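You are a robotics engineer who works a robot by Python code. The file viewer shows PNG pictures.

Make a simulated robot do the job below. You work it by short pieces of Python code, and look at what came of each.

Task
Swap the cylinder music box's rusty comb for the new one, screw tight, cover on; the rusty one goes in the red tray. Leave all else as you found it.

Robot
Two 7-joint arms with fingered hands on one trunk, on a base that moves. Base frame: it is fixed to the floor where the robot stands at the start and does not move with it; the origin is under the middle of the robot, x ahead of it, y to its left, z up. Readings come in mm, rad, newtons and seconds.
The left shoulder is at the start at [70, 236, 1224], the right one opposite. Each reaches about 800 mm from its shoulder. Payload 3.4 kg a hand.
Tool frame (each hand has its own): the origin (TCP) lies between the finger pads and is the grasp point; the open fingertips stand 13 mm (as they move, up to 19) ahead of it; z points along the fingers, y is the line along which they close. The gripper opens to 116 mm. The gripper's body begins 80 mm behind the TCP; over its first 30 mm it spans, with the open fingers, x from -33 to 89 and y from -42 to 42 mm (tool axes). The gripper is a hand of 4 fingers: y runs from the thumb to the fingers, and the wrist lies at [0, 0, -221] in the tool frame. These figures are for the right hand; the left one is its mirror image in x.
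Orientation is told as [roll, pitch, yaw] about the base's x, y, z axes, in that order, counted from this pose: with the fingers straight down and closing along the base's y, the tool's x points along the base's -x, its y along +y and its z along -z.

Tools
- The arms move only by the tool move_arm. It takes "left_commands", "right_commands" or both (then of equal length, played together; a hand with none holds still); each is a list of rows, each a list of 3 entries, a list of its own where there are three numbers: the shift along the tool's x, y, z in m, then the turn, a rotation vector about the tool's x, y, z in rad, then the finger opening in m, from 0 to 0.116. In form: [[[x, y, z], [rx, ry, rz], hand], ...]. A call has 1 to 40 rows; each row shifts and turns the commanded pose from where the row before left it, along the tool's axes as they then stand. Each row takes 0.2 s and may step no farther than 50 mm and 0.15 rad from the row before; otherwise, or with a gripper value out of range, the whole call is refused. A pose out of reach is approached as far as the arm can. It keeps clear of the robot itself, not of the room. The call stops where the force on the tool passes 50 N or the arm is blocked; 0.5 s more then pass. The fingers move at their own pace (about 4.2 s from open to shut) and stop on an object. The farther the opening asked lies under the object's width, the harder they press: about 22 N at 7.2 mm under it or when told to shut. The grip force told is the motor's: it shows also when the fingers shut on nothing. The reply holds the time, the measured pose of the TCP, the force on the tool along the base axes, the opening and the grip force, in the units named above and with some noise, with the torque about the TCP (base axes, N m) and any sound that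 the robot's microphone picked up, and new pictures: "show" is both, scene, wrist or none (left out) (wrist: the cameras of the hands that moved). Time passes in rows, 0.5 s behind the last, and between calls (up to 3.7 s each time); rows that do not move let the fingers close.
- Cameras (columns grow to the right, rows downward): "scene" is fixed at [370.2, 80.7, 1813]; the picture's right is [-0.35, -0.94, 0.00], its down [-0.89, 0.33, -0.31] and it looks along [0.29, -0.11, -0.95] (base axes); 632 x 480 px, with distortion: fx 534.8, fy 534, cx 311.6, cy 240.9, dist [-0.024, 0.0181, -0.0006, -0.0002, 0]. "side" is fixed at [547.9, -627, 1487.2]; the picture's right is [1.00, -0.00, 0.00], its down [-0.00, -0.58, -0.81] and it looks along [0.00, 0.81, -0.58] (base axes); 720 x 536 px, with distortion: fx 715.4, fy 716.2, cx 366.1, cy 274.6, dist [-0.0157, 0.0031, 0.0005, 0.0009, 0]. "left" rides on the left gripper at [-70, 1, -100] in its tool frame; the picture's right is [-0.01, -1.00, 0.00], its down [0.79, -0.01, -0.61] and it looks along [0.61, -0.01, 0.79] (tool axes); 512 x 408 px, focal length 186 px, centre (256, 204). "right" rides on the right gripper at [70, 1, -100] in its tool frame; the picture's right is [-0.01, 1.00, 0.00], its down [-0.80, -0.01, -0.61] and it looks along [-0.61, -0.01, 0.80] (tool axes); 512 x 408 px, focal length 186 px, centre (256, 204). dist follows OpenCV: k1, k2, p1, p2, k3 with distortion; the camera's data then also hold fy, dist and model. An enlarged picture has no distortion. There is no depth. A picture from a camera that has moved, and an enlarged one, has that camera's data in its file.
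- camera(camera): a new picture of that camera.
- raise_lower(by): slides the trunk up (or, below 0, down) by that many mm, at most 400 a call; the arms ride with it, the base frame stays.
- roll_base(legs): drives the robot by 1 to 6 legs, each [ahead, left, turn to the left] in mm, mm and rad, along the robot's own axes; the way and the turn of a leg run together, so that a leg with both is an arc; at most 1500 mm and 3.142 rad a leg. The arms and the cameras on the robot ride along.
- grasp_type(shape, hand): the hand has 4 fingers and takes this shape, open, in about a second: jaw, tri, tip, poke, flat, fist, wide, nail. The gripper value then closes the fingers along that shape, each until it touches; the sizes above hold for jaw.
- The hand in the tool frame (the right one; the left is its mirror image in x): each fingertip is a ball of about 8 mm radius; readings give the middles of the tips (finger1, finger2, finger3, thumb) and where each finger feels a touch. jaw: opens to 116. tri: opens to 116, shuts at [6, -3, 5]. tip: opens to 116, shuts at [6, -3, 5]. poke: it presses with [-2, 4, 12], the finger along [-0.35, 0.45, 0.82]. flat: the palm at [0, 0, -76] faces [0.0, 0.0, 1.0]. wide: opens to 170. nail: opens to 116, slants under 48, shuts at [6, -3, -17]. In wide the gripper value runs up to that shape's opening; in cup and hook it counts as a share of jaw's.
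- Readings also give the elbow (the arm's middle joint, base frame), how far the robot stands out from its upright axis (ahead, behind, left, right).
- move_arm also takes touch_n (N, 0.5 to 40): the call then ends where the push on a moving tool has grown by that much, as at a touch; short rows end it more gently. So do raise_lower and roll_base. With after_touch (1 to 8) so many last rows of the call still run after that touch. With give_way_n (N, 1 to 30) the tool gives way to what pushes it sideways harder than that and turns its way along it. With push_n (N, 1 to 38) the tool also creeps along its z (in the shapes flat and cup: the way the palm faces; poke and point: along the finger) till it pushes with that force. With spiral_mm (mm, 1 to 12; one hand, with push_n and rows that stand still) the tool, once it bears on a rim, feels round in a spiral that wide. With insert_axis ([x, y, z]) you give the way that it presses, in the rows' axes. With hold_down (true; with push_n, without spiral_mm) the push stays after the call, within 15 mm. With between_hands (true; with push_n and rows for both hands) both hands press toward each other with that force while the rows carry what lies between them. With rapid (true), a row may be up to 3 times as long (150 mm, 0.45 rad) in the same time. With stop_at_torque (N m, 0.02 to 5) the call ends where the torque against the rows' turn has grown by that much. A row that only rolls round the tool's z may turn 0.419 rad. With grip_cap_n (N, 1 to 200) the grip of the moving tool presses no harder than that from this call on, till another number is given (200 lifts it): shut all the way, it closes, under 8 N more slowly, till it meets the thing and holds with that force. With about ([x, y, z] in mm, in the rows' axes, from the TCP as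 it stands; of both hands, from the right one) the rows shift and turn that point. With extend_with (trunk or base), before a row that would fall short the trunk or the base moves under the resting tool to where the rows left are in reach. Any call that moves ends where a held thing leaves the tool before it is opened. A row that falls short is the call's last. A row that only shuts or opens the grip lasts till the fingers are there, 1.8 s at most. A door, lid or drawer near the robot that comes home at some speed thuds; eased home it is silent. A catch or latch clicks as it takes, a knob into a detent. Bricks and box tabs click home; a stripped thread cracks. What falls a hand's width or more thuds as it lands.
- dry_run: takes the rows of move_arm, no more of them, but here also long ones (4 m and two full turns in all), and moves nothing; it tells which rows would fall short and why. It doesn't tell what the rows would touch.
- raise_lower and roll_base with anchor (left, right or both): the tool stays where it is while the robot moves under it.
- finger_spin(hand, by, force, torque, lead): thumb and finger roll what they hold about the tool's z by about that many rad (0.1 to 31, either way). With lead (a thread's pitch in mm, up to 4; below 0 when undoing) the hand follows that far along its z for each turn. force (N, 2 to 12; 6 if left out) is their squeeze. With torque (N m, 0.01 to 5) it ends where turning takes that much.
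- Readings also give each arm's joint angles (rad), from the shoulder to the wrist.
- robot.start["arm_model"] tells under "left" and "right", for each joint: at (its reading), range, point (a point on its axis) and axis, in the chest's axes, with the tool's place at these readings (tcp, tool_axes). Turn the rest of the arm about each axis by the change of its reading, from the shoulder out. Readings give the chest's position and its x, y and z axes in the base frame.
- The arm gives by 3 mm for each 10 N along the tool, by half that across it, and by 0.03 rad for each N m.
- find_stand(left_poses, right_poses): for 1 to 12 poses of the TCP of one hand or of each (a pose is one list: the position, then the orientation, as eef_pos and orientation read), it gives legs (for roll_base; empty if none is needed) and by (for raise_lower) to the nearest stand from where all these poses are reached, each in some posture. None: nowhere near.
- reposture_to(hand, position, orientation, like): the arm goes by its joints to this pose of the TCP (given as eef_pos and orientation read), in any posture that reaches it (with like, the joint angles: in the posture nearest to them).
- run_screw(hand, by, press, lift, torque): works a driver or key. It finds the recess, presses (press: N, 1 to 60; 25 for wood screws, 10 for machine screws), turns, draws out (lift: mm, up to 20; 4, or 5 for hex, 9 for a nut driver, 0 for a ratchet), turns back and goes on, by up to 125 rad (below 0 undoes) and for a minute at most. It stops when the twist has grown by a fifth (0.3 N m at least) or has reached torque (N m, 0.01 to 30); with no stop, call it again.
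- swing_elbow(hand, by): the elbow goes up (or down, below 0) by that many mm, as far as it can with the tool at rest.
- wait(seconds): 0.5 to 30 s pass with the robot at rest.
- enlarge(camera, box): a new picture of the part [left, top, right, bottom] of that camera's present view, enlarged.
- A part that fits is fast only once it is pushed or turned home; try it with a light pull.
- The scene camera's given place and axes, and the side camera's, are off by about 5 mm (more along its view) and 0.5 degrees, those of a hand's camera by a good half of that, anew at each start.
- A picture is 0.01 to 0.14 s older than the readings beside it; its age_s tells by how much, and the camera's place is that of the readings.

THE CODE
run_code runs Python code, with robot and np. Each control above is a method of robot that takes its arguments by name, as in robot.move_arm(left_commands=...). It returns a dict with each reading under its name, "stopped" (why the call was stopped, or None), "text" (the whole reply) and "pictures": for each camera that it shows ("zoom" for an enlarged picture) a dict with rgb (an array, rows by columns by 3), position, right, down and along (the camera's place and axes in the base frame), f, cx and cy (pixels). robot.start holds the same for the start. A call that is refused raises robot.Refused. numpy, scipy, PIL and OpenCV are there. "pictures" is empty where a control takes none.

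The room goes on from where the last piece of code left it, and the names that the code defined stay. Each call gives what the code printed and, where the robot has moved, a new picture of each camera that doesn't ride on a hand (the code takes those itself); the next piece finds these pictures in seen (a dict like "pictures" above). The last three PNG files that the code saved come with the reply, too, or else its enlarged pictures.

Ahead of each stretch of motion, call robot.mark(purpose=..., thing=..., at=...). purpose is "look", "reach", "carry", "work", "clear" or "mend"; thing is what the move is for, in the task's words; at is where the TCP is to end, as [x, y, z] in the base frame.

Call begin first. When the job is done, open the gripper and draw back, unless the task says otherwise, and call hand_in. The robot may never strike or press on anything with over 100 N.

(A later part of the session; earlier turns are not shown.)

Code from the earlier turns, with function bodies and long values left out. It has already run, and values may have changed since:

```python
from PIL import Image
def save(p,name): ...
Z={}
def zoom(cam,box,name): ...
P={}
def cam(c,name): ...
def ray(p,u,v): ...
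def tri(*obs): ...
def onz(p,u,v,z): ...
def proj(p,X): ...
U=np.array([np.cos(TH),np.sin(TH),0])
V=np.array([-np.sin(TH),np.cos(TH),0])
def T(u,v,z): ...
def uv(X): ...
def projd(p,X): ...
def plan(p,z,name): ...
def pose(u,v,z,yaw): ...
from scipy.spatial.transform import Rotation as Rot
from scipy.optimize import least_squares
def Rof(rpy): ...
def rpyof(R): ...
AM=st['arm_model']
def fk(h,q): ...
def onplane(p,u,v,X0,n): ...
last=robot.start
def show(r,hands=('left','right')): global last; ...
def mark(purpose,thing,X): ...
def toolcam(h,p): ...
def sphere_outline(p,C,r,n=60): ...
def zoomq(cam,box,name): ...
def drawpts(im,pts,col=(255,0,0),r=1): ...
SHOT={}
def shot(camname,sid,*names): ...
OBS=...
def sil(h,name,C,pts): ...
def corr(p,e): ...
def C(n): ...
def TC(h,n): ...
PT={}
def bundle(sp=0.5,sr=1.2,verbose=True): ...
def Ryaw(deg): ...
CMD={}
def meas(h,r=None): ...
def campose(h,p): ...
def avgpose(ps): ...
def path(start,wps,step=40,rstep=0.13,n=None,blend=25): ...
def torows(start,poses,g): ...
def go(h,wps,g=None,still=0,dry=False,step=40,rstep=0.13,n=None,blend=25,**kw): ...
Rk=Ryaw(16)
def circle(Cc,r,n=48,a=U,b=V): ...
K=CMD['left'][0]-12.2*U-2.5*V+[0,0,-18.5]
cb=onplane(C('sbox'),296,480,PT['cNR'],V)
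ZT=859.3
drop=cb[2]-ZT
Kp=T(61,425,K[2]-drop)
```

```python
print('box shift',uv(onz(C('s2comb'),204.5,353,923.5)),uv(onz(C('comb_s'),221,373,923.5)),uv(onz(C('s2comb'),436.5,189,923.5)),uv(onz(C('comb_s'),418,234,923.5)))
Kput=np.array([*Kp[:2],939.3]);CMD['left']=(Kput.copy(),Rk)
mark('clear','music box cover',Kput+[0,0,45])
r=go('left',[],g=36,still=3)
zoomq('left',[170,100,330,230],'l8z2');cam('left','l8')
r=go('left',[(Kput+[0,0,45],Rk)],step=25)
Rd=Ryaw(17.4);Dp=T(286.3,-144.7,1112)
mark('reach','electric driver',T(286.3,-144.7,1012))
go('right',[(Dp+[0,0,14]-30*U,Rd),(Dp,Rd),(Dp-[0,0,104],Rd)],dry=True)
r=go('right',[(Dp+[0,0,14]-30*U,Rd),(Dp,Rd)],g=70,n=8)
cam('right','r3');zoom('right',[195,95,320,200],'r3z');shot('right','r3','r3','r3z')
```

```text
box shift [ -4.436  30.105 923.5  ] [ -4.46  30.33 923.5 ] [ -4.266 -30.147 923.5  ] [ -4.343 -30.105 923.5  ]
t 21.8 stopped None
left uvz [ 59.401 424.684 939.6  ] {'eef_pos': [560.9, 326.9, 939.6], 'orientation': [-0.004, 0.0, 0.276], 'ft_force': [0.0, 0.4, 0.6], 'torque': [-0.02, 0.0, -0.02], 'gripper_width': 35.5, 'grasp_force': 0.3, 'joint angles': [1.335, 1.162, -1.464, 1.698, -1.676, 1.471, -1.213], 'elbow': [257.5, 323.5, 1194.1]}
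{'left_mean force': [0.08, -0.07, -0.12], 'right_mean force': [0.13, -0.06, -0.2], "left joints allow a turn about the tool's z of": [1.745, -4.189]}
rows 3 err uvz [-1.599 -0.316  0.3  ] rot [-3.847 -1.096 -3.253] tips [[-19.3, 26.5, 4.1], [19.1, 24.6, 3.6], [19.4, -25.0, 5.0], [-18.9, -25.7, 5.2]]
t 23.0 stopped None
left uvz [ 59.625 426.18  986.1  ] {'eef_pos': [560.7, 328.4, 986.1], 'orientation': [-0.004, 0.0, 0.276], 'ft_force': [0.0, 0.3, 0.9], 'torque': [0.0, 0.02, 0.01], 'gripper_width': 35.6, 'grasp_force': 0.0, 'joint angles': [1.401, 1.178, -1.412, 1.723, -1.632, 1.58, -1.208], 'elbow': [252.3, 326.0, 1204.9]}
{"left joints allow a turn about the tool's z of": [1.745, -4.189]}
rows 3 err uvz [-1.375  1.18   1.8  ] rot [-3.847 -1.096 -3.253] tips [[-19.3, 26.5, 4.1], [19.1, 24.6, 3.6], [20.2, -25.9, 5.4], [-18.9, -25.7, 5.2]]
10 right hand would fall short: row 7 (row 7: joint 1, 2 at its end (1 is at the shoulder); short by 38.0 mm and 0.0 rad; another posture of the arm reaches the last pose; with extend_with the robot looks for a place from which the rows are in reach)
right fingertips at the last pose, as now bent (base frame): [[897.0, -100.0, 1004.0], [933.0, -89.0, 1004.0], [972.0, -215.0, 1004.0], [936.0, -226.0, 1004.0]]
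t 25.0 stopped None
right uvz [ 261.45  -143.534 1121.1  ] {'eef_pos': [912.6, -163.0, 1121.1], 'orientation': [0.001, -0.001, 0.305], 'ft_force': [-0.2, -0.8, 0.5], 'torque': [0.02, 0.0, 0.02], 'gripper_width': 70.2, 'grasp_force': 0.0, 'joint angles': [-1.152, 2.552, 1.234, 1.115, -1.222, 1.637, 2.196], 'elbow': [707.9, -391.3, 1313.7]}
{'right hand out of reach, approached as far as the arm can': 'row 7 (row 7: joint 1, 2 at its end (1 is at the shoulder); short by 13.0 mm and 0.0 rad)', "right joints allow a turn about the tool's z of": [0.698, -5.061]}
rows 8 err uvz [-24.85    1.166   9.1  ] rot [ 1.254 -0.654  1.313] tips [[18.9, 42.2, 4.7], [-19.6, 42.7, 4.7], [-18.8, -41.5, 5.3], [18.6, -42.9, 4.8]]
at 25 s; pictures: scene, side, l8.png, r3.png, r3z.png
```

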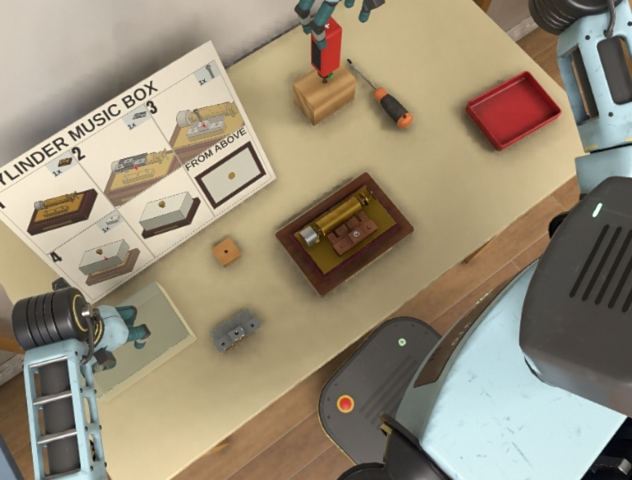

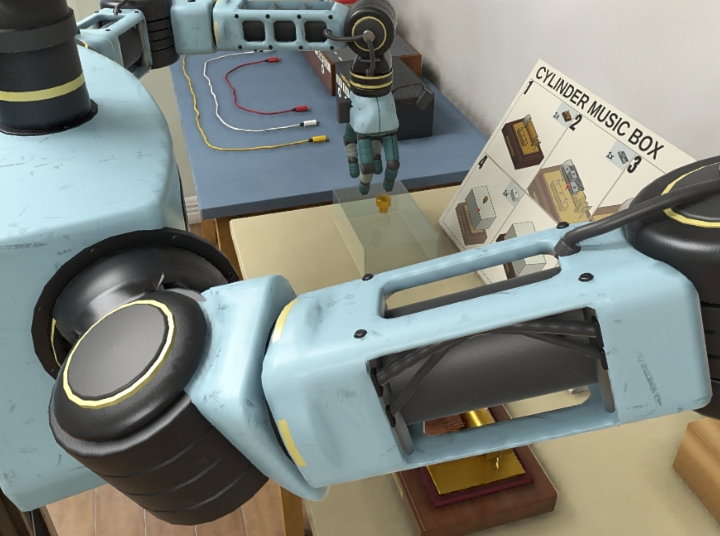

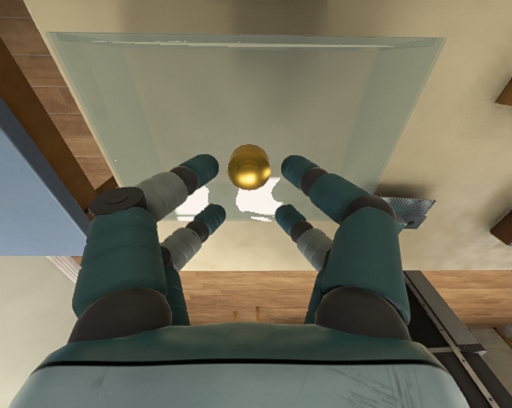

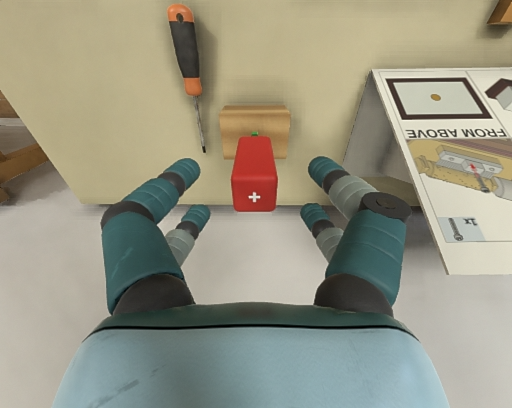

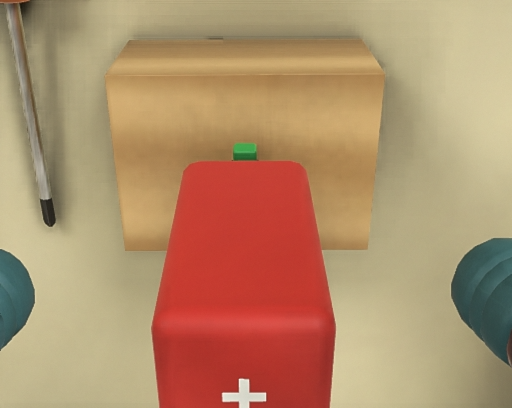

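```python
def chest(r=None):
    r=r or last;return np.array(r['chest position']),np.array(r['chest axes']).T
def fkw(h,q,ch=None):
    c,Rc=ch or chest();p,R,pts=fk(h,q);return c+Rc@p,Rc@R,c+pts@Rc.T
def ik(h,X,R,q0,ez=None,ch=None):
    lo,hi=np.array(AM[h]['range']).T
    def f(q):
        p,Rq,pts=fkw(h,q,ch)
        return np.r_[p-X,300*Rot.from_matrix(Rq@R.T).as_rotvec(),0.3*(q-q0),0 if ez is None else 0.1*(pts[3][2]-ez)]
    s=least_squares(f,np.clip(q0,lo+.02,hi-.02),bounds=(lo+.01,hi-.01));return s.x,np.linalg.norm(s.fun[:6])
qr=np.array(last['right_joint angles']);print(fkw('right',qr)[0],last['right_eef_pos'])
qn=np.array([1.6,0.45,-1.6,1.0,-1.57,1.7,2.2])
out=[]
for (u,v,z) in [(200,-200,1160),(160,-220,1160),(120,-240,1160),(180,-280,1160),(140,-300,1160),(100,-200,1160),(90,-290,1160)]:
    qa,ea=ik('right',T(u,v,z),Rd,qr)
    for (u2,v2) in [(286,-145),(230,-170),(u,v)]:
        qb,eb=ik('right',T(u2,v2,1160),Rd,qn,ez=1290)
        ps=np.array([uv(fkw('right',qa+(qb-qa)*t)[0]) for t in np.linspace(0,1,30)])
        a,b=ps[0],ps[-1];d=b-a;tt=np.clip((ps-a)@d/max(d@d,1e-6),0,1);dev=np.linalg.norm(ps-a-tt[:,None]*d,axis=1).max()
        L=np.linalg.norm(np.diff(ps,axis=0),axis=1).sum()+np.linalg.norm(a-[261,-144,1121])+np.linalg.norm(b-[286,-145,1121])
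        print((u,v),(u2,v2),'e',round(ea,1),round(eb,1),'dev',round(dev),'minz',round(ps[:,2].min()),'L',round(L),qa,qb)
```

```text
[ 908.834 -164.967 1122.273] [912.6, -163.0, 1121.1]
(200, -200) (286, -145) e 0.0 0.0 dev 327 minz 986 L 1046 [-1.001  2.277  1.244  1.44  -1.227  1.735  2.263] [ 1.821  0.428 -1.47   0.747 -1.563  1.876  2.052]
(200, -200) (230, -170) e 0.0 0.0 dev 279 minz 1052 L 879 [-1.001  2.277  1.244  1.44  -1.227  1.735  2.263] [ 1.872  0.728 -1.536  1.246 -1.427  1.863  2.263]
(200, -200) (200, -200) e 0.0 0.0 dev 266 minz 1078 L 831 [-1.001  2.277  1.244  1.44  -1.227  1.735  2.263] [ 1.924  0.888 -1.582  1.439 -1.378  1.859  2.298]
(160, -220) (286, -145) e 0.0 0.0 dev 258 minz 996 L 950 [-0.952  2.118  1.26   1.649 -1.239  1.771  2.329] [ 1.821  0.428 -1.47   0.747 -1.563  1.876  2.052]
(160, -220) (230, -170) e 0.0 0.0 dev 211 minz 1058 L 790 [-0.952  2.118  1.26   1.649 -1.239  1.771  2.329] [ 1.872  0.728 -1.536  1.246 -1.427  1.863  2.263]
(160, -220) (160, -220) e 0.0 0.0 dev 182 minz 1104 L 712 [-0.952  2.118  1.26   1.649 -1.239  1.771  2.329] [ 2.009  1.042 -1.646  1.649 -1.321  1.854  2.355]
(120, -240) (286, -145) e 0.0 0.0 dev 202 minz 1005 L 884 [-0.919  1.963  1.296  1.83  -1.247  1.827  2.379] [ 1.821  0.428 -1.47   0.747 -1.563  1.876  2.052]
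(120, -240) (230, -170) e 0.0 0.0 dev 154 minz 1065 L 732 [-0.919  1.963  1.296  1.83  -1.247  1.827  2.379] [ 1.872  0.728 -1.536  1.246 -1.427  1.863  2.263]
(120, -240) (120, -240) e 0.0 0.0 dev 115 minz 1122 L 643 [-0.919  1.963  1.296  1.83  -1.247  1.827  2.379] [ 2.16   1.184 -1.77   1.829 -1.264  1.848  2.386]
(180, -280) (286, -145) e 0.0 0.0 dev 233 minz 982 L 981 [-0.955  2.053  1.244  1.525 -1.302  1.808  2.142] [ 1.821  0.428 -1.47   0.747 -1.563  1.876  2.052]
(180, -280) (230, -170) e 0.0 0.0 dev 184 minz 1047 L 820 [-0.955  2.053  1.244  1.525 -1.302  1.808  2.142] [ 1.872  0.728 -1.536  1.246 -1.427  1.863  2.263]
(180, -280) (180, -280) e 0.0 0.0 dev 171 minz 1093 L 757 [-0.955  2.053  1.244  1.525 -1.302  1.808  2.142] [ 2.071  1.102 -1.741  1.524 -1.356  1.857  2.154]
(140, -300) (286, -145) e 0.0 0.0 dev 181 minz 990 L 917 [-0.927  1.891  1.291  1.702 -1.326  1.874  2.181] [ 1.821  0.428 -1.47   0.747 -1.563  1.876  2.052]
(140, -300) (230, -170) e 0.0 0.0 dev 129 minz 1053 L 762 [-0.927  1.891  1.291  1.702 -1.326  1.874  2.181] [ 1.872  0.728 -1.536  1.246 -1.427  1.863  2.263]
(140, -300) (140, -300) e 0.0 0.0 dev 101 minz 1114 L 677 [-0.927  1.891  1.291  1.702 -1.326  1.874  2.181] [ 2.29   1.242 -1.941  1.702 -1.305  1.852  2.175]
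(100, -200) (286, -145) e 0.0 0.0 dev 223 minz 1016 L 885 [-0.908  2.02   1.303  1.916 -1.19   1.788  2.518] [ 1.821  0.428 -1.47   0.747 -1.563  1.876  2.052]
(100, -200) (230, -170) e 0.0 0.0 dev 175 minz 1073 L 735 [-0.908  2.02   1.303  1.916 -1.19   1.788  2.518] [ 1.872  0.728 -1.536  1.246 -1.427  1.863  2.263]
(100, -200) (100, -200) e 0.0 0.0 dev 124 minz 1129 L 655 [-0.908  2.02   1.303  1.916 -1.19   1.788  2.518] [ 2.082  1.133 -1.66   1.916 -1.233  1.846  2.54 ]
(90, -290) (286, -145) e 0.0 0.0 dev 162 minz 1008 L 862 [-0.915  1.767  1.359  1.927 -1.292  1.929  2.309] [ 1.821  0.428 -1.47   0.747 -1.563  1.876  2.052]
(90, -290) (230, -170) e 0.0 0.0 dev 103 minz 1065 L 717 [-0.915  1.767  1.359  1.927 -1.292  1.929  2.309] [ 1.872  0.728 -1.536  1.246 -1.427  1.863  2.263]
(90, -290) (90, -290) e 0.0 0.0 dev 48 minz 1132 L 627 [-0.915  1.767  1.359  1.927 -1.292  1.929  2.309] [ 2.635  1.333 -2.239  1.927 -1.23   1.846  2.281]
at 25 s; pictures: none, as the robot has not moved
```

```python
OBS['plus'].append(('r3z',244.5,398));OBS['stNLt'].append(('r3z',385,74));OBS['stNRt'].append(('r3z',106,75));OBS['stFLt'].append(('r3z',368,249))
OBS['stNLb'].append(('r3z',361,38));OBS['stNRb'].append(('r3z',128,40))
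CMD['right']=avgpose([meas('right'),campose('right',P['r3'])])
mark('reach','electric driver',T(286.3,-144.7,1012))
r=go('right',[(T(120,-240,1150),Rd)])
qb,e=ik('right',T(165,-215,1145),Rd,qn,ez=1280);print(qb,e)
r=robot.reposture_to(hand='right',position=[float(x) for x in T(165,-215,1145)],orientation=[0,0,float(np.radians(17.4))],like=[float(x) for x in qb]);show(r,['right'])
CMD['right']=(T(165,-215,1145),Rd)
go('right',[(Dp+[0,0,14]-30*U,Rd),(Dp,Rd),(Dp-[0,0,104],Rd),(Dp,Rd),(T(-4,0,1100),Ryaw(106))],dry=True)
```

```text
t 27.6 stopped None
right uvz [ 118.66  -241.581 1151.7  ] {'eef_pos': [802.6, -296.8, 1151.7], 'orientation': [0.001, -0.003, 0.305], 'ft_force': [-0.2, -0.2, -0.9], 'torque': [0.01, -0.02, 0.0], 'gripper_width': 70.2, 'grasp_force': 0.0, 'joint angles': [-0.637, 1.986, 0.948, 1.873, -1.175, 1.71, 2.349], 'elbow': [638.2, -550.6, 1319.6]}
{"right joints allow a turn about the tool's z of": [0.698, -5.411]}
rows 7 err uvz [-1.34  -1.581  1.7  ] rot [ 1.853 -2.562  1.314] tips [[18.9, 42.2, 4.7], [-19.6, 42.7, 4.7], [-18.8, -41.5, 5.3], [18.6, -42.9, 4.8]]
[ 1.928  1.035 -1.591  1.652 -1.36   1.84   2.364] 0.0006538702844556525
t 31.3 stopped None
right uvz [ 164.664 -215.62  1145.7  ] {'eef_pos': [839.6, -259.1, 1145.7], 'orientation': [0.001, 0.002, 0.308], 'ft_force': [-0.1, 0.1, 0.2], 'torque': [-0.02, 0.0, 0.02], 'gripper_width': 70.3, 'grasp_force': 0.0, 'joint angles': [1.899, 1.049, -1.546, 1.676, -1.37, 1.857, 2.375], 'elbow': [682.5, -509.1, 1276.3]}
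22 every row is in reach
right fingertips at the last pose, as now bent (base frame): [[582.0, -129.0, 1095.0], [572.0, -92.0, 1095.0], [653.0, -69.0, 1095.0], [664.0, -105.0, 1095.0]]
at 31 s; pictures: scene, side
```

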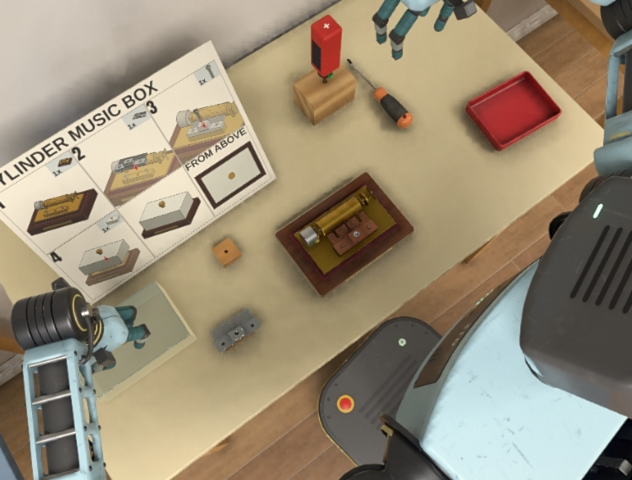

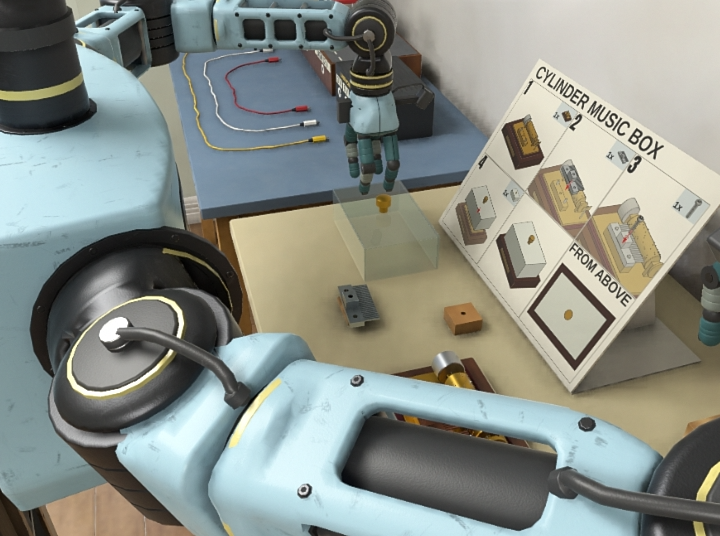

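```python
bundle(0.6,1.5)
for n in ('plus','sthole','green','screw'):print(n,uv(PT[n]))
Dx=(uv(PT['plus'])+uv(PT['sthole']))/2;Dp=T(Dx[0],Dx[1],1112)
r=go('right',[(Dp+[0,0,12],Rd),(Dp-[0,0,72],Rd)],g=56,step=32,blend=12)
cam('right','r4');zoom('right',[150,115,360,300],'r4z');shot('right','r4','r4','r4z')
```

```text
cost 32.77599295048657 n 332 156
{'scene': array([  0.386,   4.601, -16.753,  -3.366,   3.639,  -7.505]), 'side': array([ 0.54 ,  2.741, -3.828,  4.001,  0.443,  1.68 ]), 'left': array([ 3.133, -1.749,  4.474, -2.435,  6.054, -3.815]), 'right': array([ 0.4  , -1.103, -4.345, -1.219,  0.597,  2.553])}
{'l0': array([ 0.014,  0.007, -0.16 ,  0.269,  0.023, -0.113]), 'l1': array([-0.022,  0.285,  0.117, -0.709,  0.278, -0.04 ]), 'r0': array([ 0.217,  0.113, -0.049,  0.121,  0.416,  0.101]), 'r1': array([-0.018,  0.05 , -0.23 , -0.222, -0.353, -0.185]), 'l3': array([ 0.042, -0.705, -0.032,  0.759,  0.029,  0.152]), 'r3': array([-0.044, -0.34 ,  0.008,  0.436,  0.172,  0.107])}
[]
plus [ 287.099 -144.56  1085.149]
sthole [ 284.684 -144.782  929.176]
green [ 264.841 -145.429  967.808]
screw [ -3.87   -0.041 936.615]
t 33.6 stopped None
right uvz [ 286.421 -144.288 1041.4  ] {'eef_pos': [936.8, -156.8, 1041.4], 'orientation': [-0.001, 0.002, 0.308], 'ft_force': [-0.2, 1.3, -0.2], 'torque': [-0.02, 0.01, 0.03], 'gripper_width': 55.3, 'grasp_force': 0.1, 'joint angles': [1.667, 0.571, -1.609, 1.019, -1.51, 1.623, 2.166], 'elbow': [724.0, -378.4, 1246.2]}
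{"right joints allow a turn about the tool's z of": [0.873, -5.061]}
rows 9 err uvz [0.529 0.383 1.4  ] rot [-1.556  1.606  4.314] tips [[19.1, 35.2, 5.0], [-19.1, 36.4, 4.8], [-19.2, -36.6, 4.6], [19.0, -35.8, 4.8]]
at 34 s; pictures: scene, side, r4.png, r4z.png
```

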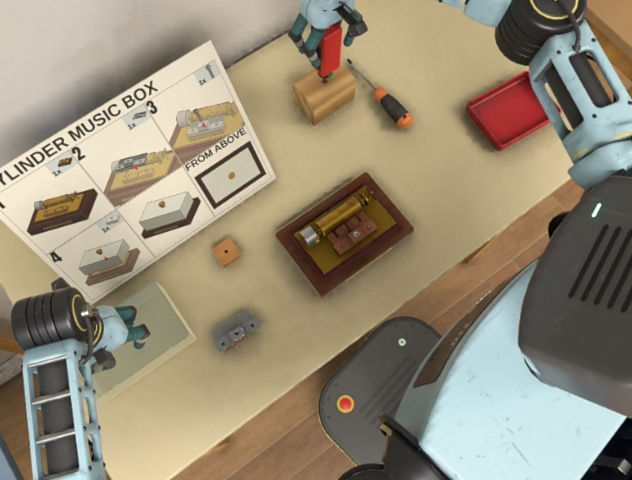

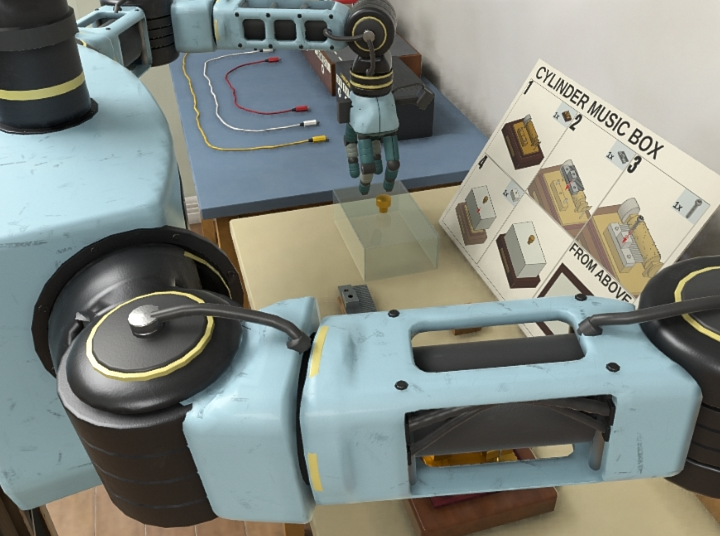

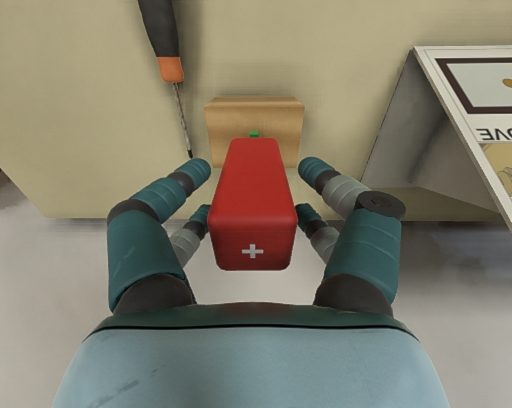

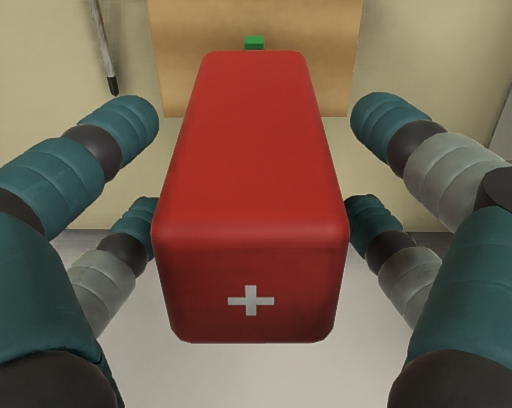

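```python
q=TC('right','r4z');zt=-(1085.1-1040.7)
def ontz(q,u,v,z):
    o,d=ray(q,u,v);return o+d*(z-o[2])/d[2]
print('cam',q['position'])
print('plus',ontz(q,251,300.5,zt),ontz(q,227.5,301,zt),ontz(q,274,300.5,zt))
print('far top edge',ontz(q,190,343,zt+1),ontz(q,315,342,zt+1))
print('near bottom edge',ontz(q,215,51.5,1040.7-979),ontz(q,295,51,1040.7-979))
print('green top',ontz(q,254,36,1040.7-971.8))
for a,b in [(152,230),(350,230),(203,62),(306,62)]: print(onplane(q,a,b,np.array([15.,0,0]),np.array([1.,0,0])))
print(uv(campose('right',P['r4'])[0]),rpyof(campose('right',P['r4'])[1]))
```

```text
cam [  73.508    1.431 -102.786]
plus [ -0.36   -0.825 -44.4  ] [ -0.456  -6.07  -44.4  ] [ -0.437   4.301 -44.4  ]
far top edge [-18.085 -16.553 -43.4  ] [-18.146  14.842 -43.4  ]
near bottom edge [ 20.471 -15.861  61.7  ] [20.281 15.971 61.7  ]
green top [24.191 -0.312 68.9  ]
[ 15.    -21.678 -37.718]
[ 15.     20.391 -38.365]
[ 15.    -21.547  65.522]
[15.    20.884 64.036]
[ 286.56  -144.915 1040.085] [-0.002  0.002  0.308]
at 34 s; pictures: none, as the robot has not moved
```

```python
Dg=CMD['right'][0]+Rd@np.array([-0.3,-0.6,0]);Dg[2]=1005
r=go('right',[(Dg,Rd)],g=50,step=4,touch_n=2)
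cam('right','r5')
```

```text
t 36.2 stopped stopped in row 11 (right hand): the force on the tool changed by as much as was asked; the commanded pose now lies on the row's line, as far along as the tool got
right uvz [ 285.484 -145.37  1011.8  ] {'eef_pos': [936.2, -158.1, 1011.8], 'orientation': [0.001, 0.002, 0.308], 'ft_force': [-0.1, 0.0, 0.1], 'torque': [0.03, -0.02, 0.0], 'gripper_width': 49.6, 'grasp_force': 0.1, 'joint angles': [1.616, 0.581, -1.62, 1.035, -1.527, 1.567, 2.171], 'elbow': [725.8, -384.0, 1231.5]}
{'right_touch': [[17.5, 20.9, -72.2], [-18.0, 21.3, -72.7], [-17.9, -21.4, -72.2], [18.4, -20.7, -71.8]], "right joints allow a turn about the tool's z of": [0.698, -5.061], 'stopped in row 11 (right hand)': "the force on the tool changed by as much as was asked; the commanded pose now lies on the row's line, as far along as the tool got"}
rows 11 err uvz [-0.722 -0.106  6.8  ] rot [0.351 2.208 4.312] tips [[18.9, 32.7, 4.8], [-18.7, 32.8, 5.6], [-19.5, -33.7, 4.8], [20.0, -32.4, 3.9]]
at 36 s; pictures: scene, side, r5.png
```

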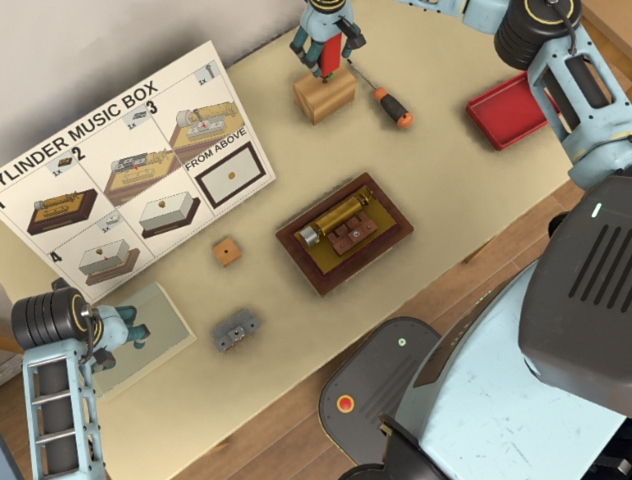

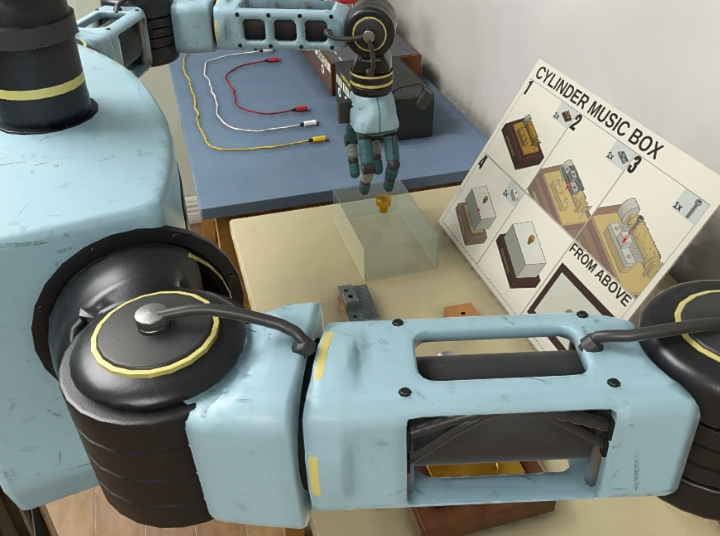

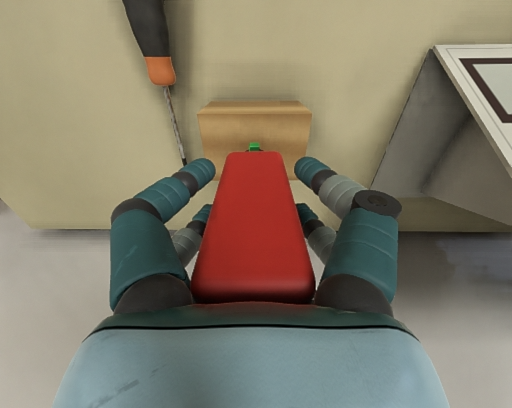

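```python
CMD['right']=(np.array([Dg[0],Dg[1],1011.5]),Rd);Dgrip=CMD['right'][0].copy()
r=go('right',[],g=0,still=6)
cam('right','r6')
```

```text
t 38.3 stopped None
right uvz [ 285.496 -145.686 1011.7  ] {'eef_pos': [936.3, -158.4, 1011.7], 'orientation': [-0.001, 0.002, 0.308], 'ft_force': [0.1, -0.4, 0.4], 'torque': [-0.02, -0.02, -0.01], 'gripper_width': 39.0, 'grasp_force': 16.1, 'joint angles': [1.616, 0.581, -1.62, 1.037, -1.527, 1.567, 2.171], 'elbow': [725.8, -384.0, 1231.5]}
{'left_mean force': [0.0, -0.16, -0.27], 'right_mean force': [0.09, -0.01, -0.03], 'right_touch': [[17.9, 21.1, 4.7], [-18.9, 21.3, 4.1], [-17.9, -21.1, 4.6], [18.2, -21.0, 3.7]], "right joints allow a turn about the tool's z of": [0.698, -5.061]}
rows 6 err uvz [-0.709 -0.422  0.2  ] rot [-1.556  1.606  4.314] tips [[18.9, 26.1, 4.0], [-19.3, 26.1, 4.2], [-18.7, -26.5, 4.7], [18.6, -26.0, 4.1]]
at 38 s; pictures: scene, side, r6.png
```

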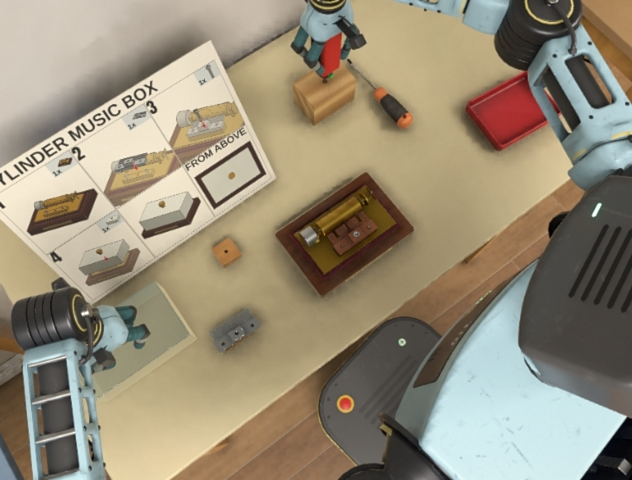

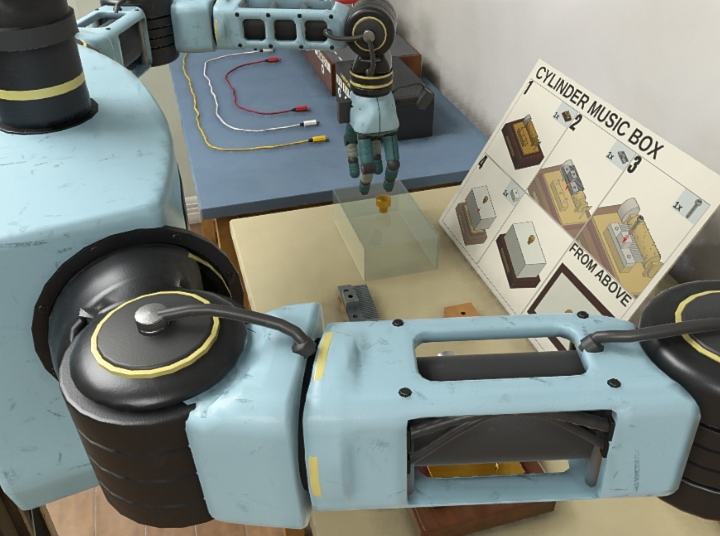

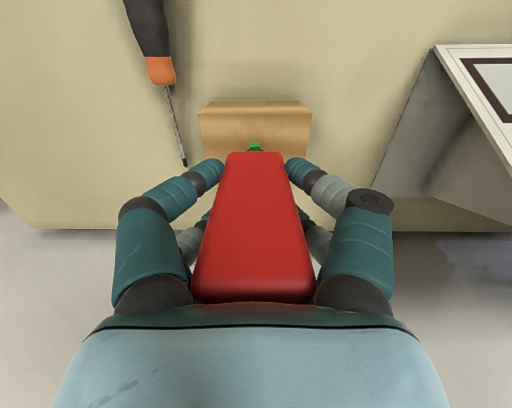

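```python
zoomq('right',[190,90,320,190],'r6z');shot('right','r6','r6','r6z');Dgrip_meas=avgpose([meas('right'),campose('right',P['r6']),campose('right',P['r5'])])
zoomq('scene',[290,45,365,128],'s6stand');shot('scene',None,'s6stand')
Rs=Ryaw(106);Sx=uv(PT['screw']);H=T(Sx[0],Sx[1],1104)
mark('carry','electric driver',H)
wp=[(Dgrip+[0,0,112],Rd),(H,Rs)]
go('right',wp,dry=True,step=26,blend=10)
r=go('right',wp,step=26,blend=10)
cam('right','r7');zoom('right',[215,105,295,170],'r7z');shot('right','r7','r7','r7z')
zoom('scene',[310,185,410,265],'s7');shot('scene',None,'s7')
```

```text
18 every row is in reach
right fingertips at the last pose, as now bent (base frame): [[598.0, -124.0, 1100.0], [587.0, -88.0, 1100.0], [637.0, -73.0, 1100.0], [648.0, -110.0, 1100.0]]
t 42.6 stopped None
right uvz [  -3.463   -0.458 1106.2  ] {'eef_pos': [618.4, -99.0, 1106.2], 'orientation': [0.001, -0.003, 1.849], 'ft_force': [0.4, 0.2, -2.8], 'torque': [0.0, 0.03, 0.02], 'gripper_width': 38.8, 'grasp_force': 21.9, 'joint angles': [1.761, 0.581, -1.401, 2.108, -1.293, 1.717, 1.737], 'elbow': [720.0, -380.9, 1274.8]}
{'right_touch': [[19.0, 21.5, 3.9], [-18.2, 21.0, 4.3], [-17.0, -20.7, 4.7], [18.6, -21.2, 4.8]], "right joints allow a turn about the tool's z of": [2.094, -4.712]}
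rows 18 err uvz [ 0.407 -0.416  2.2  ] rot [ 2.609  1.787 -1.048] tips [[18.9, 26.1, 4.0], [-19.3, 26.1, 4.2], [-18.7, -26.5, 4.7], [18.6, -26.0, 4.1]]
at 43 s; pictures: scene, side, r7.png, r7z.png, s7.png
```

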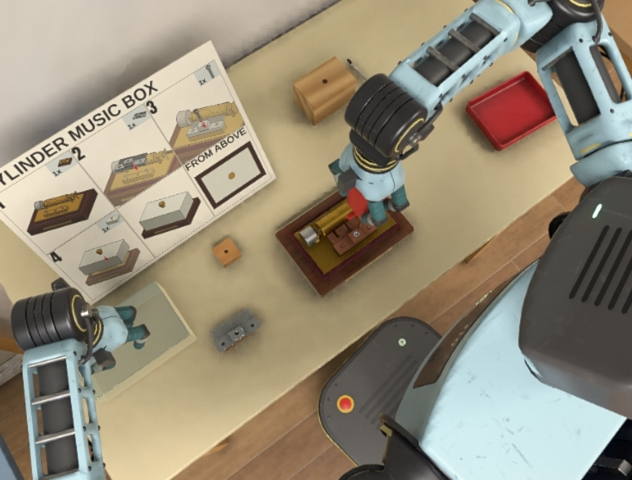

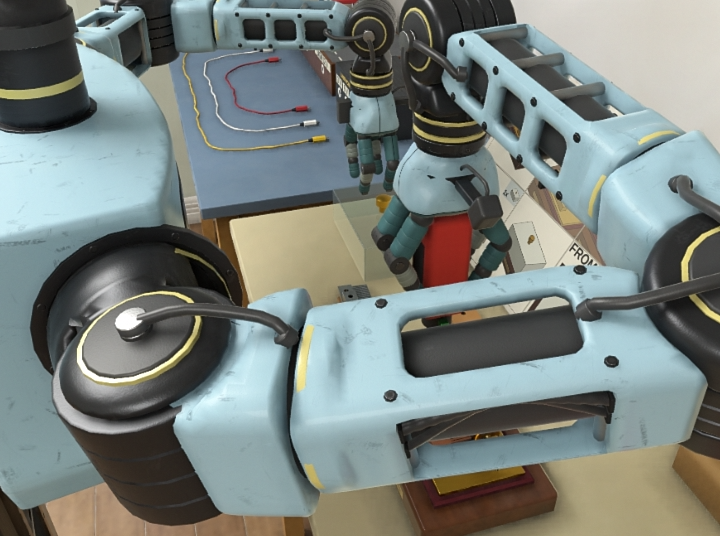

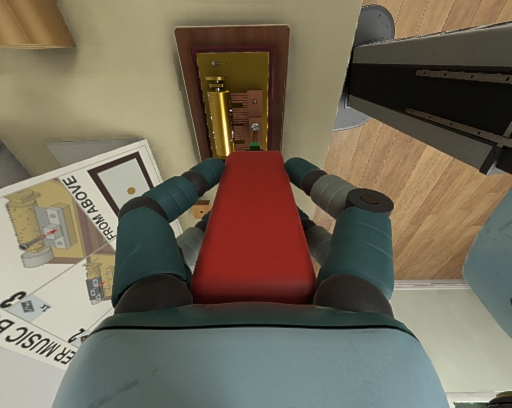

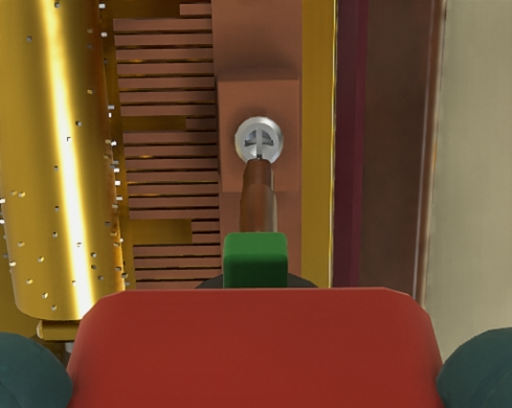

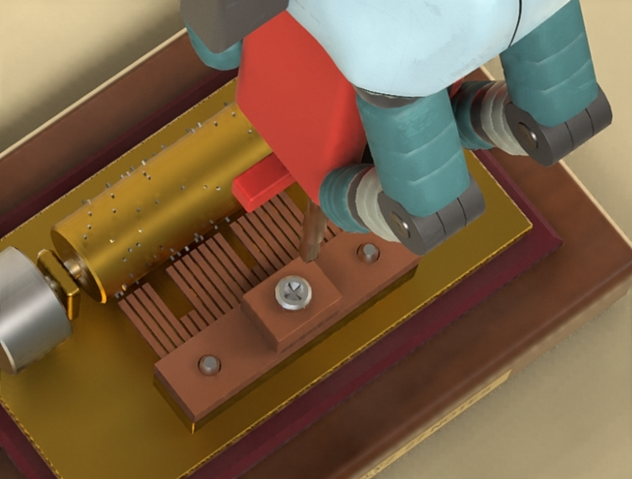

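```python
Hm=avgpose([meas('right'),campose('right',P['r7'])]);print(uv(Hm[0]),rpyof(Hm[1]))
def intool(X,H): return H[1].T@(X-H[0])
zoom('scene',[335,202,380,240],'s7b');shot('scene',None,'s7b')
for a,b in [(233,182),(251,200),(248,213),(234,195)]:
    X=onplane(C('s7'),a,b,Hm[0]+(4*U if a<240 else -4*U),U);print('red end',intool(X,Hm))
X,e=tri((C('s7'),307,259),(C('r7z'),259,157));print('tip',uv(X),intool(X,Hm),e)
X,e=tri((C('s7'),294,291),(C('r7z'),259.5,142));print('screw',uv(X),intool(X,Hm),e)
q=TC('right','r7z');print('tip on x=0',onplane(q,259,157,np.zeros(3),np.array([1.,0,0])),'green',onplane(q,256,240,np.array([24.,0,0]),np.array([1.,0,0])))
zoom('scene',[290,45,365,128],'s7stand');shot('scene',None,'s7stand')
```

```text
[  -3.099   -0.956 1105.345] [ 0.001 -0.002  1.849]
red end [-30.078  -3.988  43.001]
red end [-30.866   4.022  37.575]
red end [-30.958   4.009  46.938]
red end [-28.754  -4.007  54.515]
tip [ -3.235  -4.063 956.224] [  3.427  -0.079 149.114] [0.5, 0.5]
screw [ -3.616  -1.132 933.939] [  0.546   0.278 171.406] [0.2, 0.2]
tip on x=0 [  0.      0.678 158.971] green [24.     0.531 38.676]
at 43 s; pictures: s7b.png, s7stand.png
```

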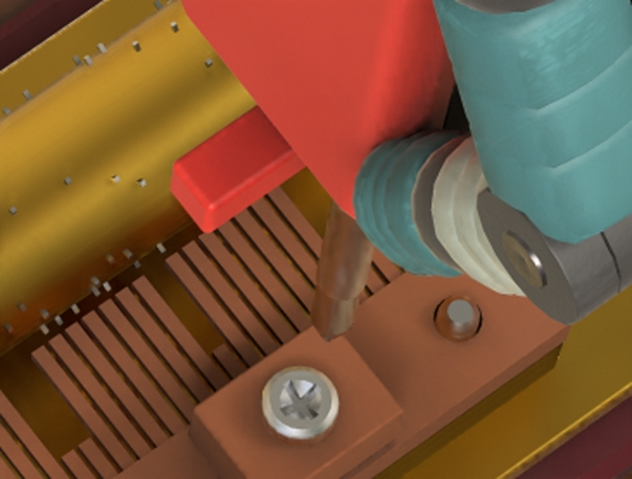

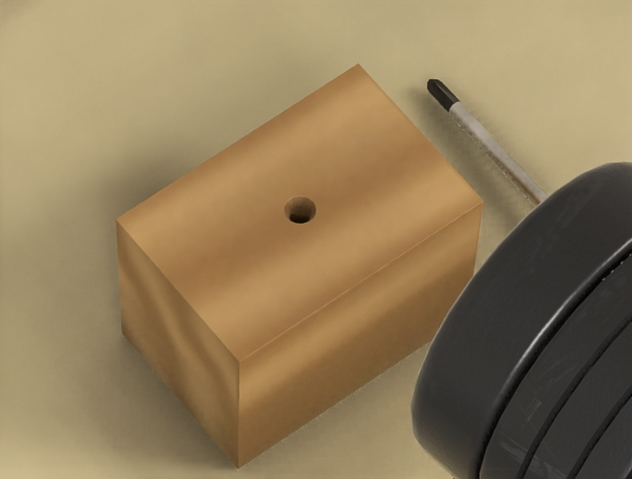

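```python
def tilt(R,axis,deg): return Rot.from_rotvec(axis*np.radians(deg)).as_matrix()@R
Rp=tilt(Ryaw(16),U,-42);thumb=np.array([-19,-58,5.])
red=Hm[0]+Hm[1]@np.array([-31,0.3,43.]);print(uv(red))
Pp=red+(8+11)*V-Rp@thumb;print(uv(Pp))
mark('reach',"driver's direction bar",Pp)
wp=[(Pp+60*V,Rp),(Pp,Rp)]
go('left',wp+[(Pp-25*V,Rp)],dry=True,g=100)
```

```text
[  -3.385   30.137 1062.412]
[ -22.283   95.61  1027.296]
11 every row is in reach
left fingertips at the last pose, as now bent (base frame): [[592.0, -15.0, 1008.0], [555.0, -26.0, 1009.0], [566.0, -63.0, 1042.0], [602.0, -52.0, 1043.0]]
at 43 s; pictures: scene, side
```

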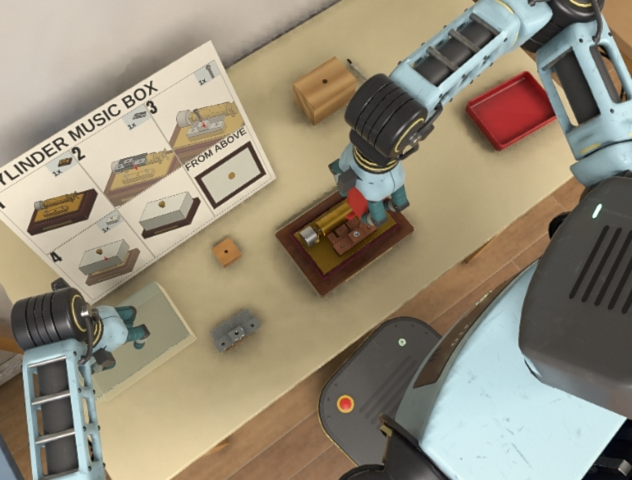

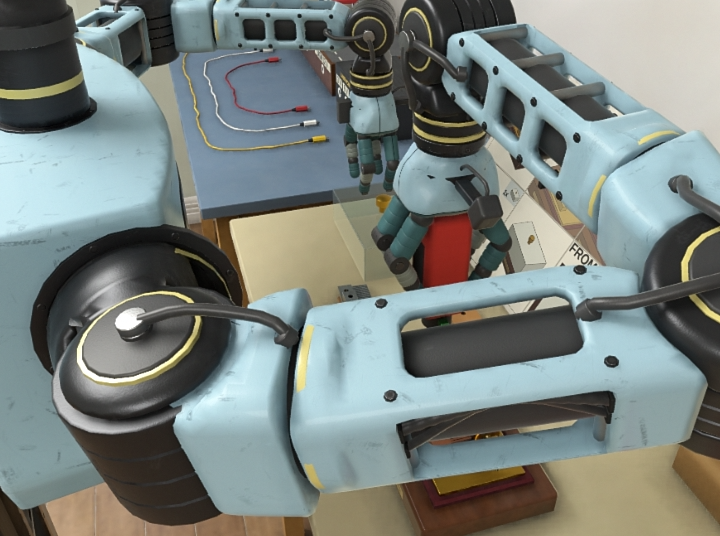

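```python
r=go('left',wp,g=100,n=12)
cam('left','l9');shot('left','l9','l9')
c=projd(C('l9'),red);print(c,projd(C('l9'),PT['screw']))
zoom('left',[int(c[0]-65),int(c[1]-50),int(c[0]+60),int(c[1]+50)],'l9z');shot('left','l9','l9z')
c=projd(C('l9'),PT['screw']+[0,0,12])
zoom('left',[int(c[0]-40),int(c[1]-32),int(c[0]+40),int(c[1]+32)],'l9s');shot('left','l9','l9s')
```

```text
t 45.6 stopped None
left uvz [ -23.436   95.859 1026.9  ] {'eef_pos': [572.5, -12.0, 1026.9], 'orientation': [-0.736, 0.0, 0.277], 'ft_force': [0.1, -0.4, 0.6], 'torque': [0.02, 0.01, -0.01], 'gripper_width': 100.2, 'grasp_force': 0.0, 'joint angles': [1.306, 1.031, -1.4, 2.264, -1.297, 0.991, -0.646], 'elbow': [290.1, 319.8, 1185.3]}
{'right_touch': [[19.5, 21.0, 3.2], [-17.0, 21.3, 4.7], [-17.2, -21.2, 3.6], [18.6, -21.2, 3.6]], "left joints allow a turn about the tool's z of": [2.269, -3.665]}
rows 12 err uvz [-1.153  0.249 -0.396] rot [-3.169  0.309 -2.703] tips [[-18.9, 57.8, 4.5], [19.4, 58.3, 4.9], [19.1, -57.9, 4.5], [-18.7, -58.6, 5.0]]
Traceback (most recent call last):
  File "code34", line 4, in <module>
    c=projd(C('l9'),red);print(c,projd(C('l9'),PT['screw']))
            ~^^^^^^
  File "code15", line 61, in C
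    c,s=SHOT[n];return corr(Z[n],ERR[c]+SERR.get(s,0))
                            ~^^^
KeyError: 'l9'
at 46 s; pictures: scene, side, l9.png
```

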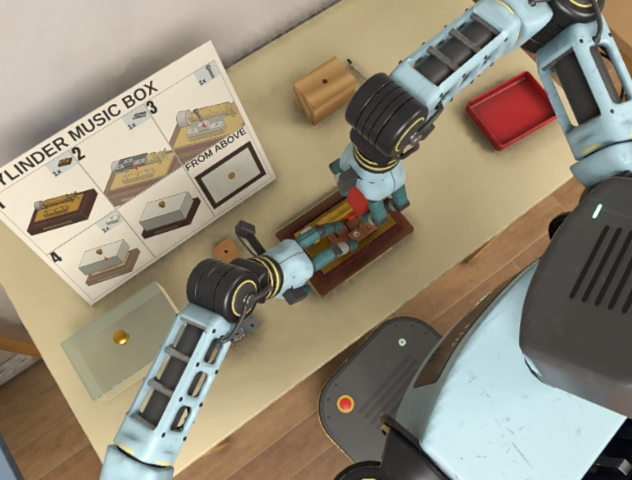

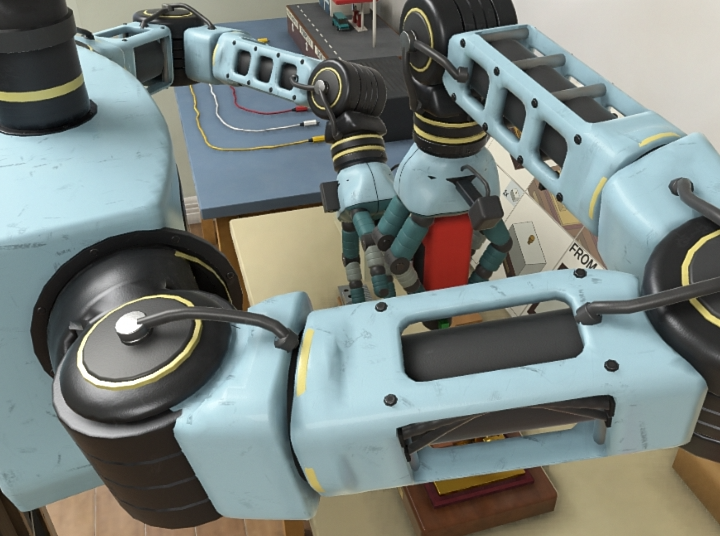

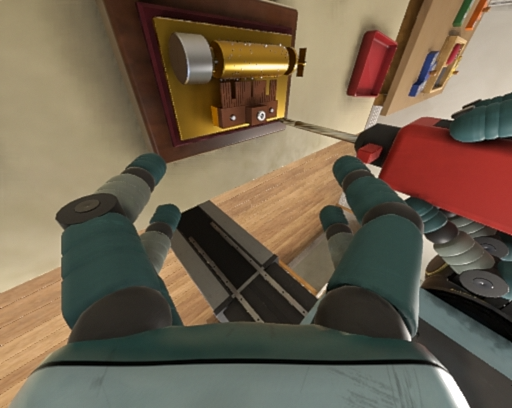

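```python
def cam(c,name):
    p=robot.camera(camera=c)['pictures'][c];P[name]=p;Z[name]=p;save(p,name+'.png');shot(c,name if c in('left','right') else None,name);return p
for k in P: Z[k]=P[k]
def zat(c,base,X,w,name,quiet=False):
    p=C(base);q=projd(p,X);H_,W_=p['rgb'].shape[:2];h=w*H_/W_
    b=[int(round(x)) for x in (q[0]-w/2,q[1]-h/2,q[0]+w/2,q[1]+h/2)]
    z=(zoomq if quiet else zoom)(c,b,name);shot(c,SHOT[base][1],name);return z
p=zat('left','l9',red,90,'l9z',True);im=p['rgb'].copy();q=C('l9z')
drawpts(im,projd(q,[red+a*U+[0,0,b] for a in(-4,4) for b in(-4,4)]),(0,255,255),2)
drawpts(im,sphere_outline(TC('left','l9z'),thumb,8),(255,255,0));Image.fromarray(im).save('o.png')
zat('left','l9',PT['screw']+[0,0,6],80,'l9s')
```

```text
at 46 s; pictures: o.png, l9s.png
```

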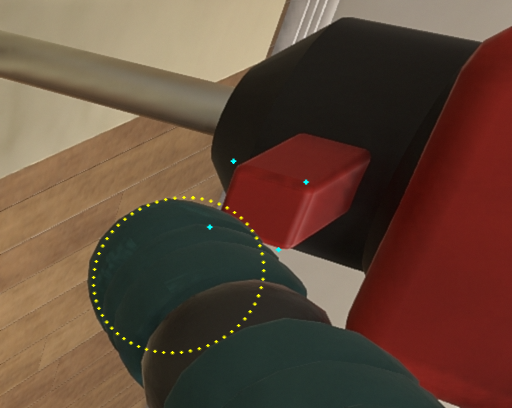

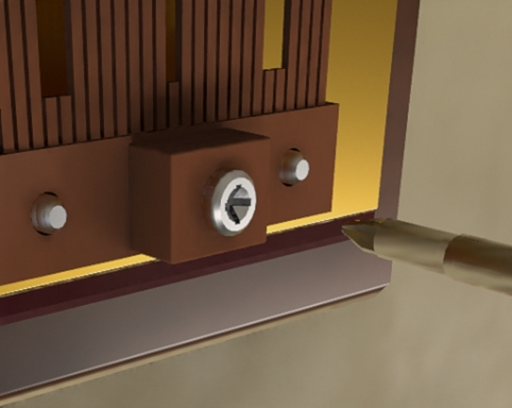

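```python
mark('work',"driver's direction bar",Pp-22*V)
r=go('left',[(Pp-22*V+0.7*U,Rp)],step=3,touch_n=6)
print(r['text'][:200]); print(r['right_ft_force'])
cam('left','l10');zat('left','l10',red,90,'l10z')
zoom('right',[215,105,295,170],'r8z');shot('right','r8','r8z')
```

```text
t 48.8 stopped None
left uvz [ -23.425   74.623 1029.6  ] {'eef_pos': [578.4, -32.4, 1029.6], 'orientation': [-0.735, -0.001, 0.278], 'ft_force': [0.5, 1.0, -0.1], 'torque': [-0.05, 0.04, 0.04], 'gripper_width': 99.0, 'grasp_force': 0.0, 'joint angles': [1.314, 0.96, -1.408, 2.262, -1.349, 0.974, -0.565], 'elbow': [311.7, 313.2, 1183.2]}
{'right_touch': [[18.8, 21.2, 3.5], [-16.9, 20.6, 3.8], [-17.7, -21.3, 3.7], [17.2, -21.3, 3.3]], "left joints allow a turn about the tool's z of": [2.443, -3.665], 'heard': 'click'}
rows 9 err uvz [-1.841  1.013  2.304] rot [-1.933 -0.379 -1.703] tips [[-18.9, 57.8, 4.5], [19.4, 58.3, 4.9], [19.1, -57.9, 4.5], [-19.2, -57.7, 3.5]]
t: 48.8
left_eef_pos: [578.4, -32.4, 1029.6]
left_orientation: [-0.735, -0.001, 0.278]
left_ft_force: [0.5, 1.0, -0.1]
left_torque: [-0.05, 0.04, 0.04]
left_gripper_width: 99.0
left_grasp_force: 0.0
l
[-0.5, -0.5, -3.3]
at 49 s; pictures: scene, side, l10.png, l10z.png, r8z.png
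```

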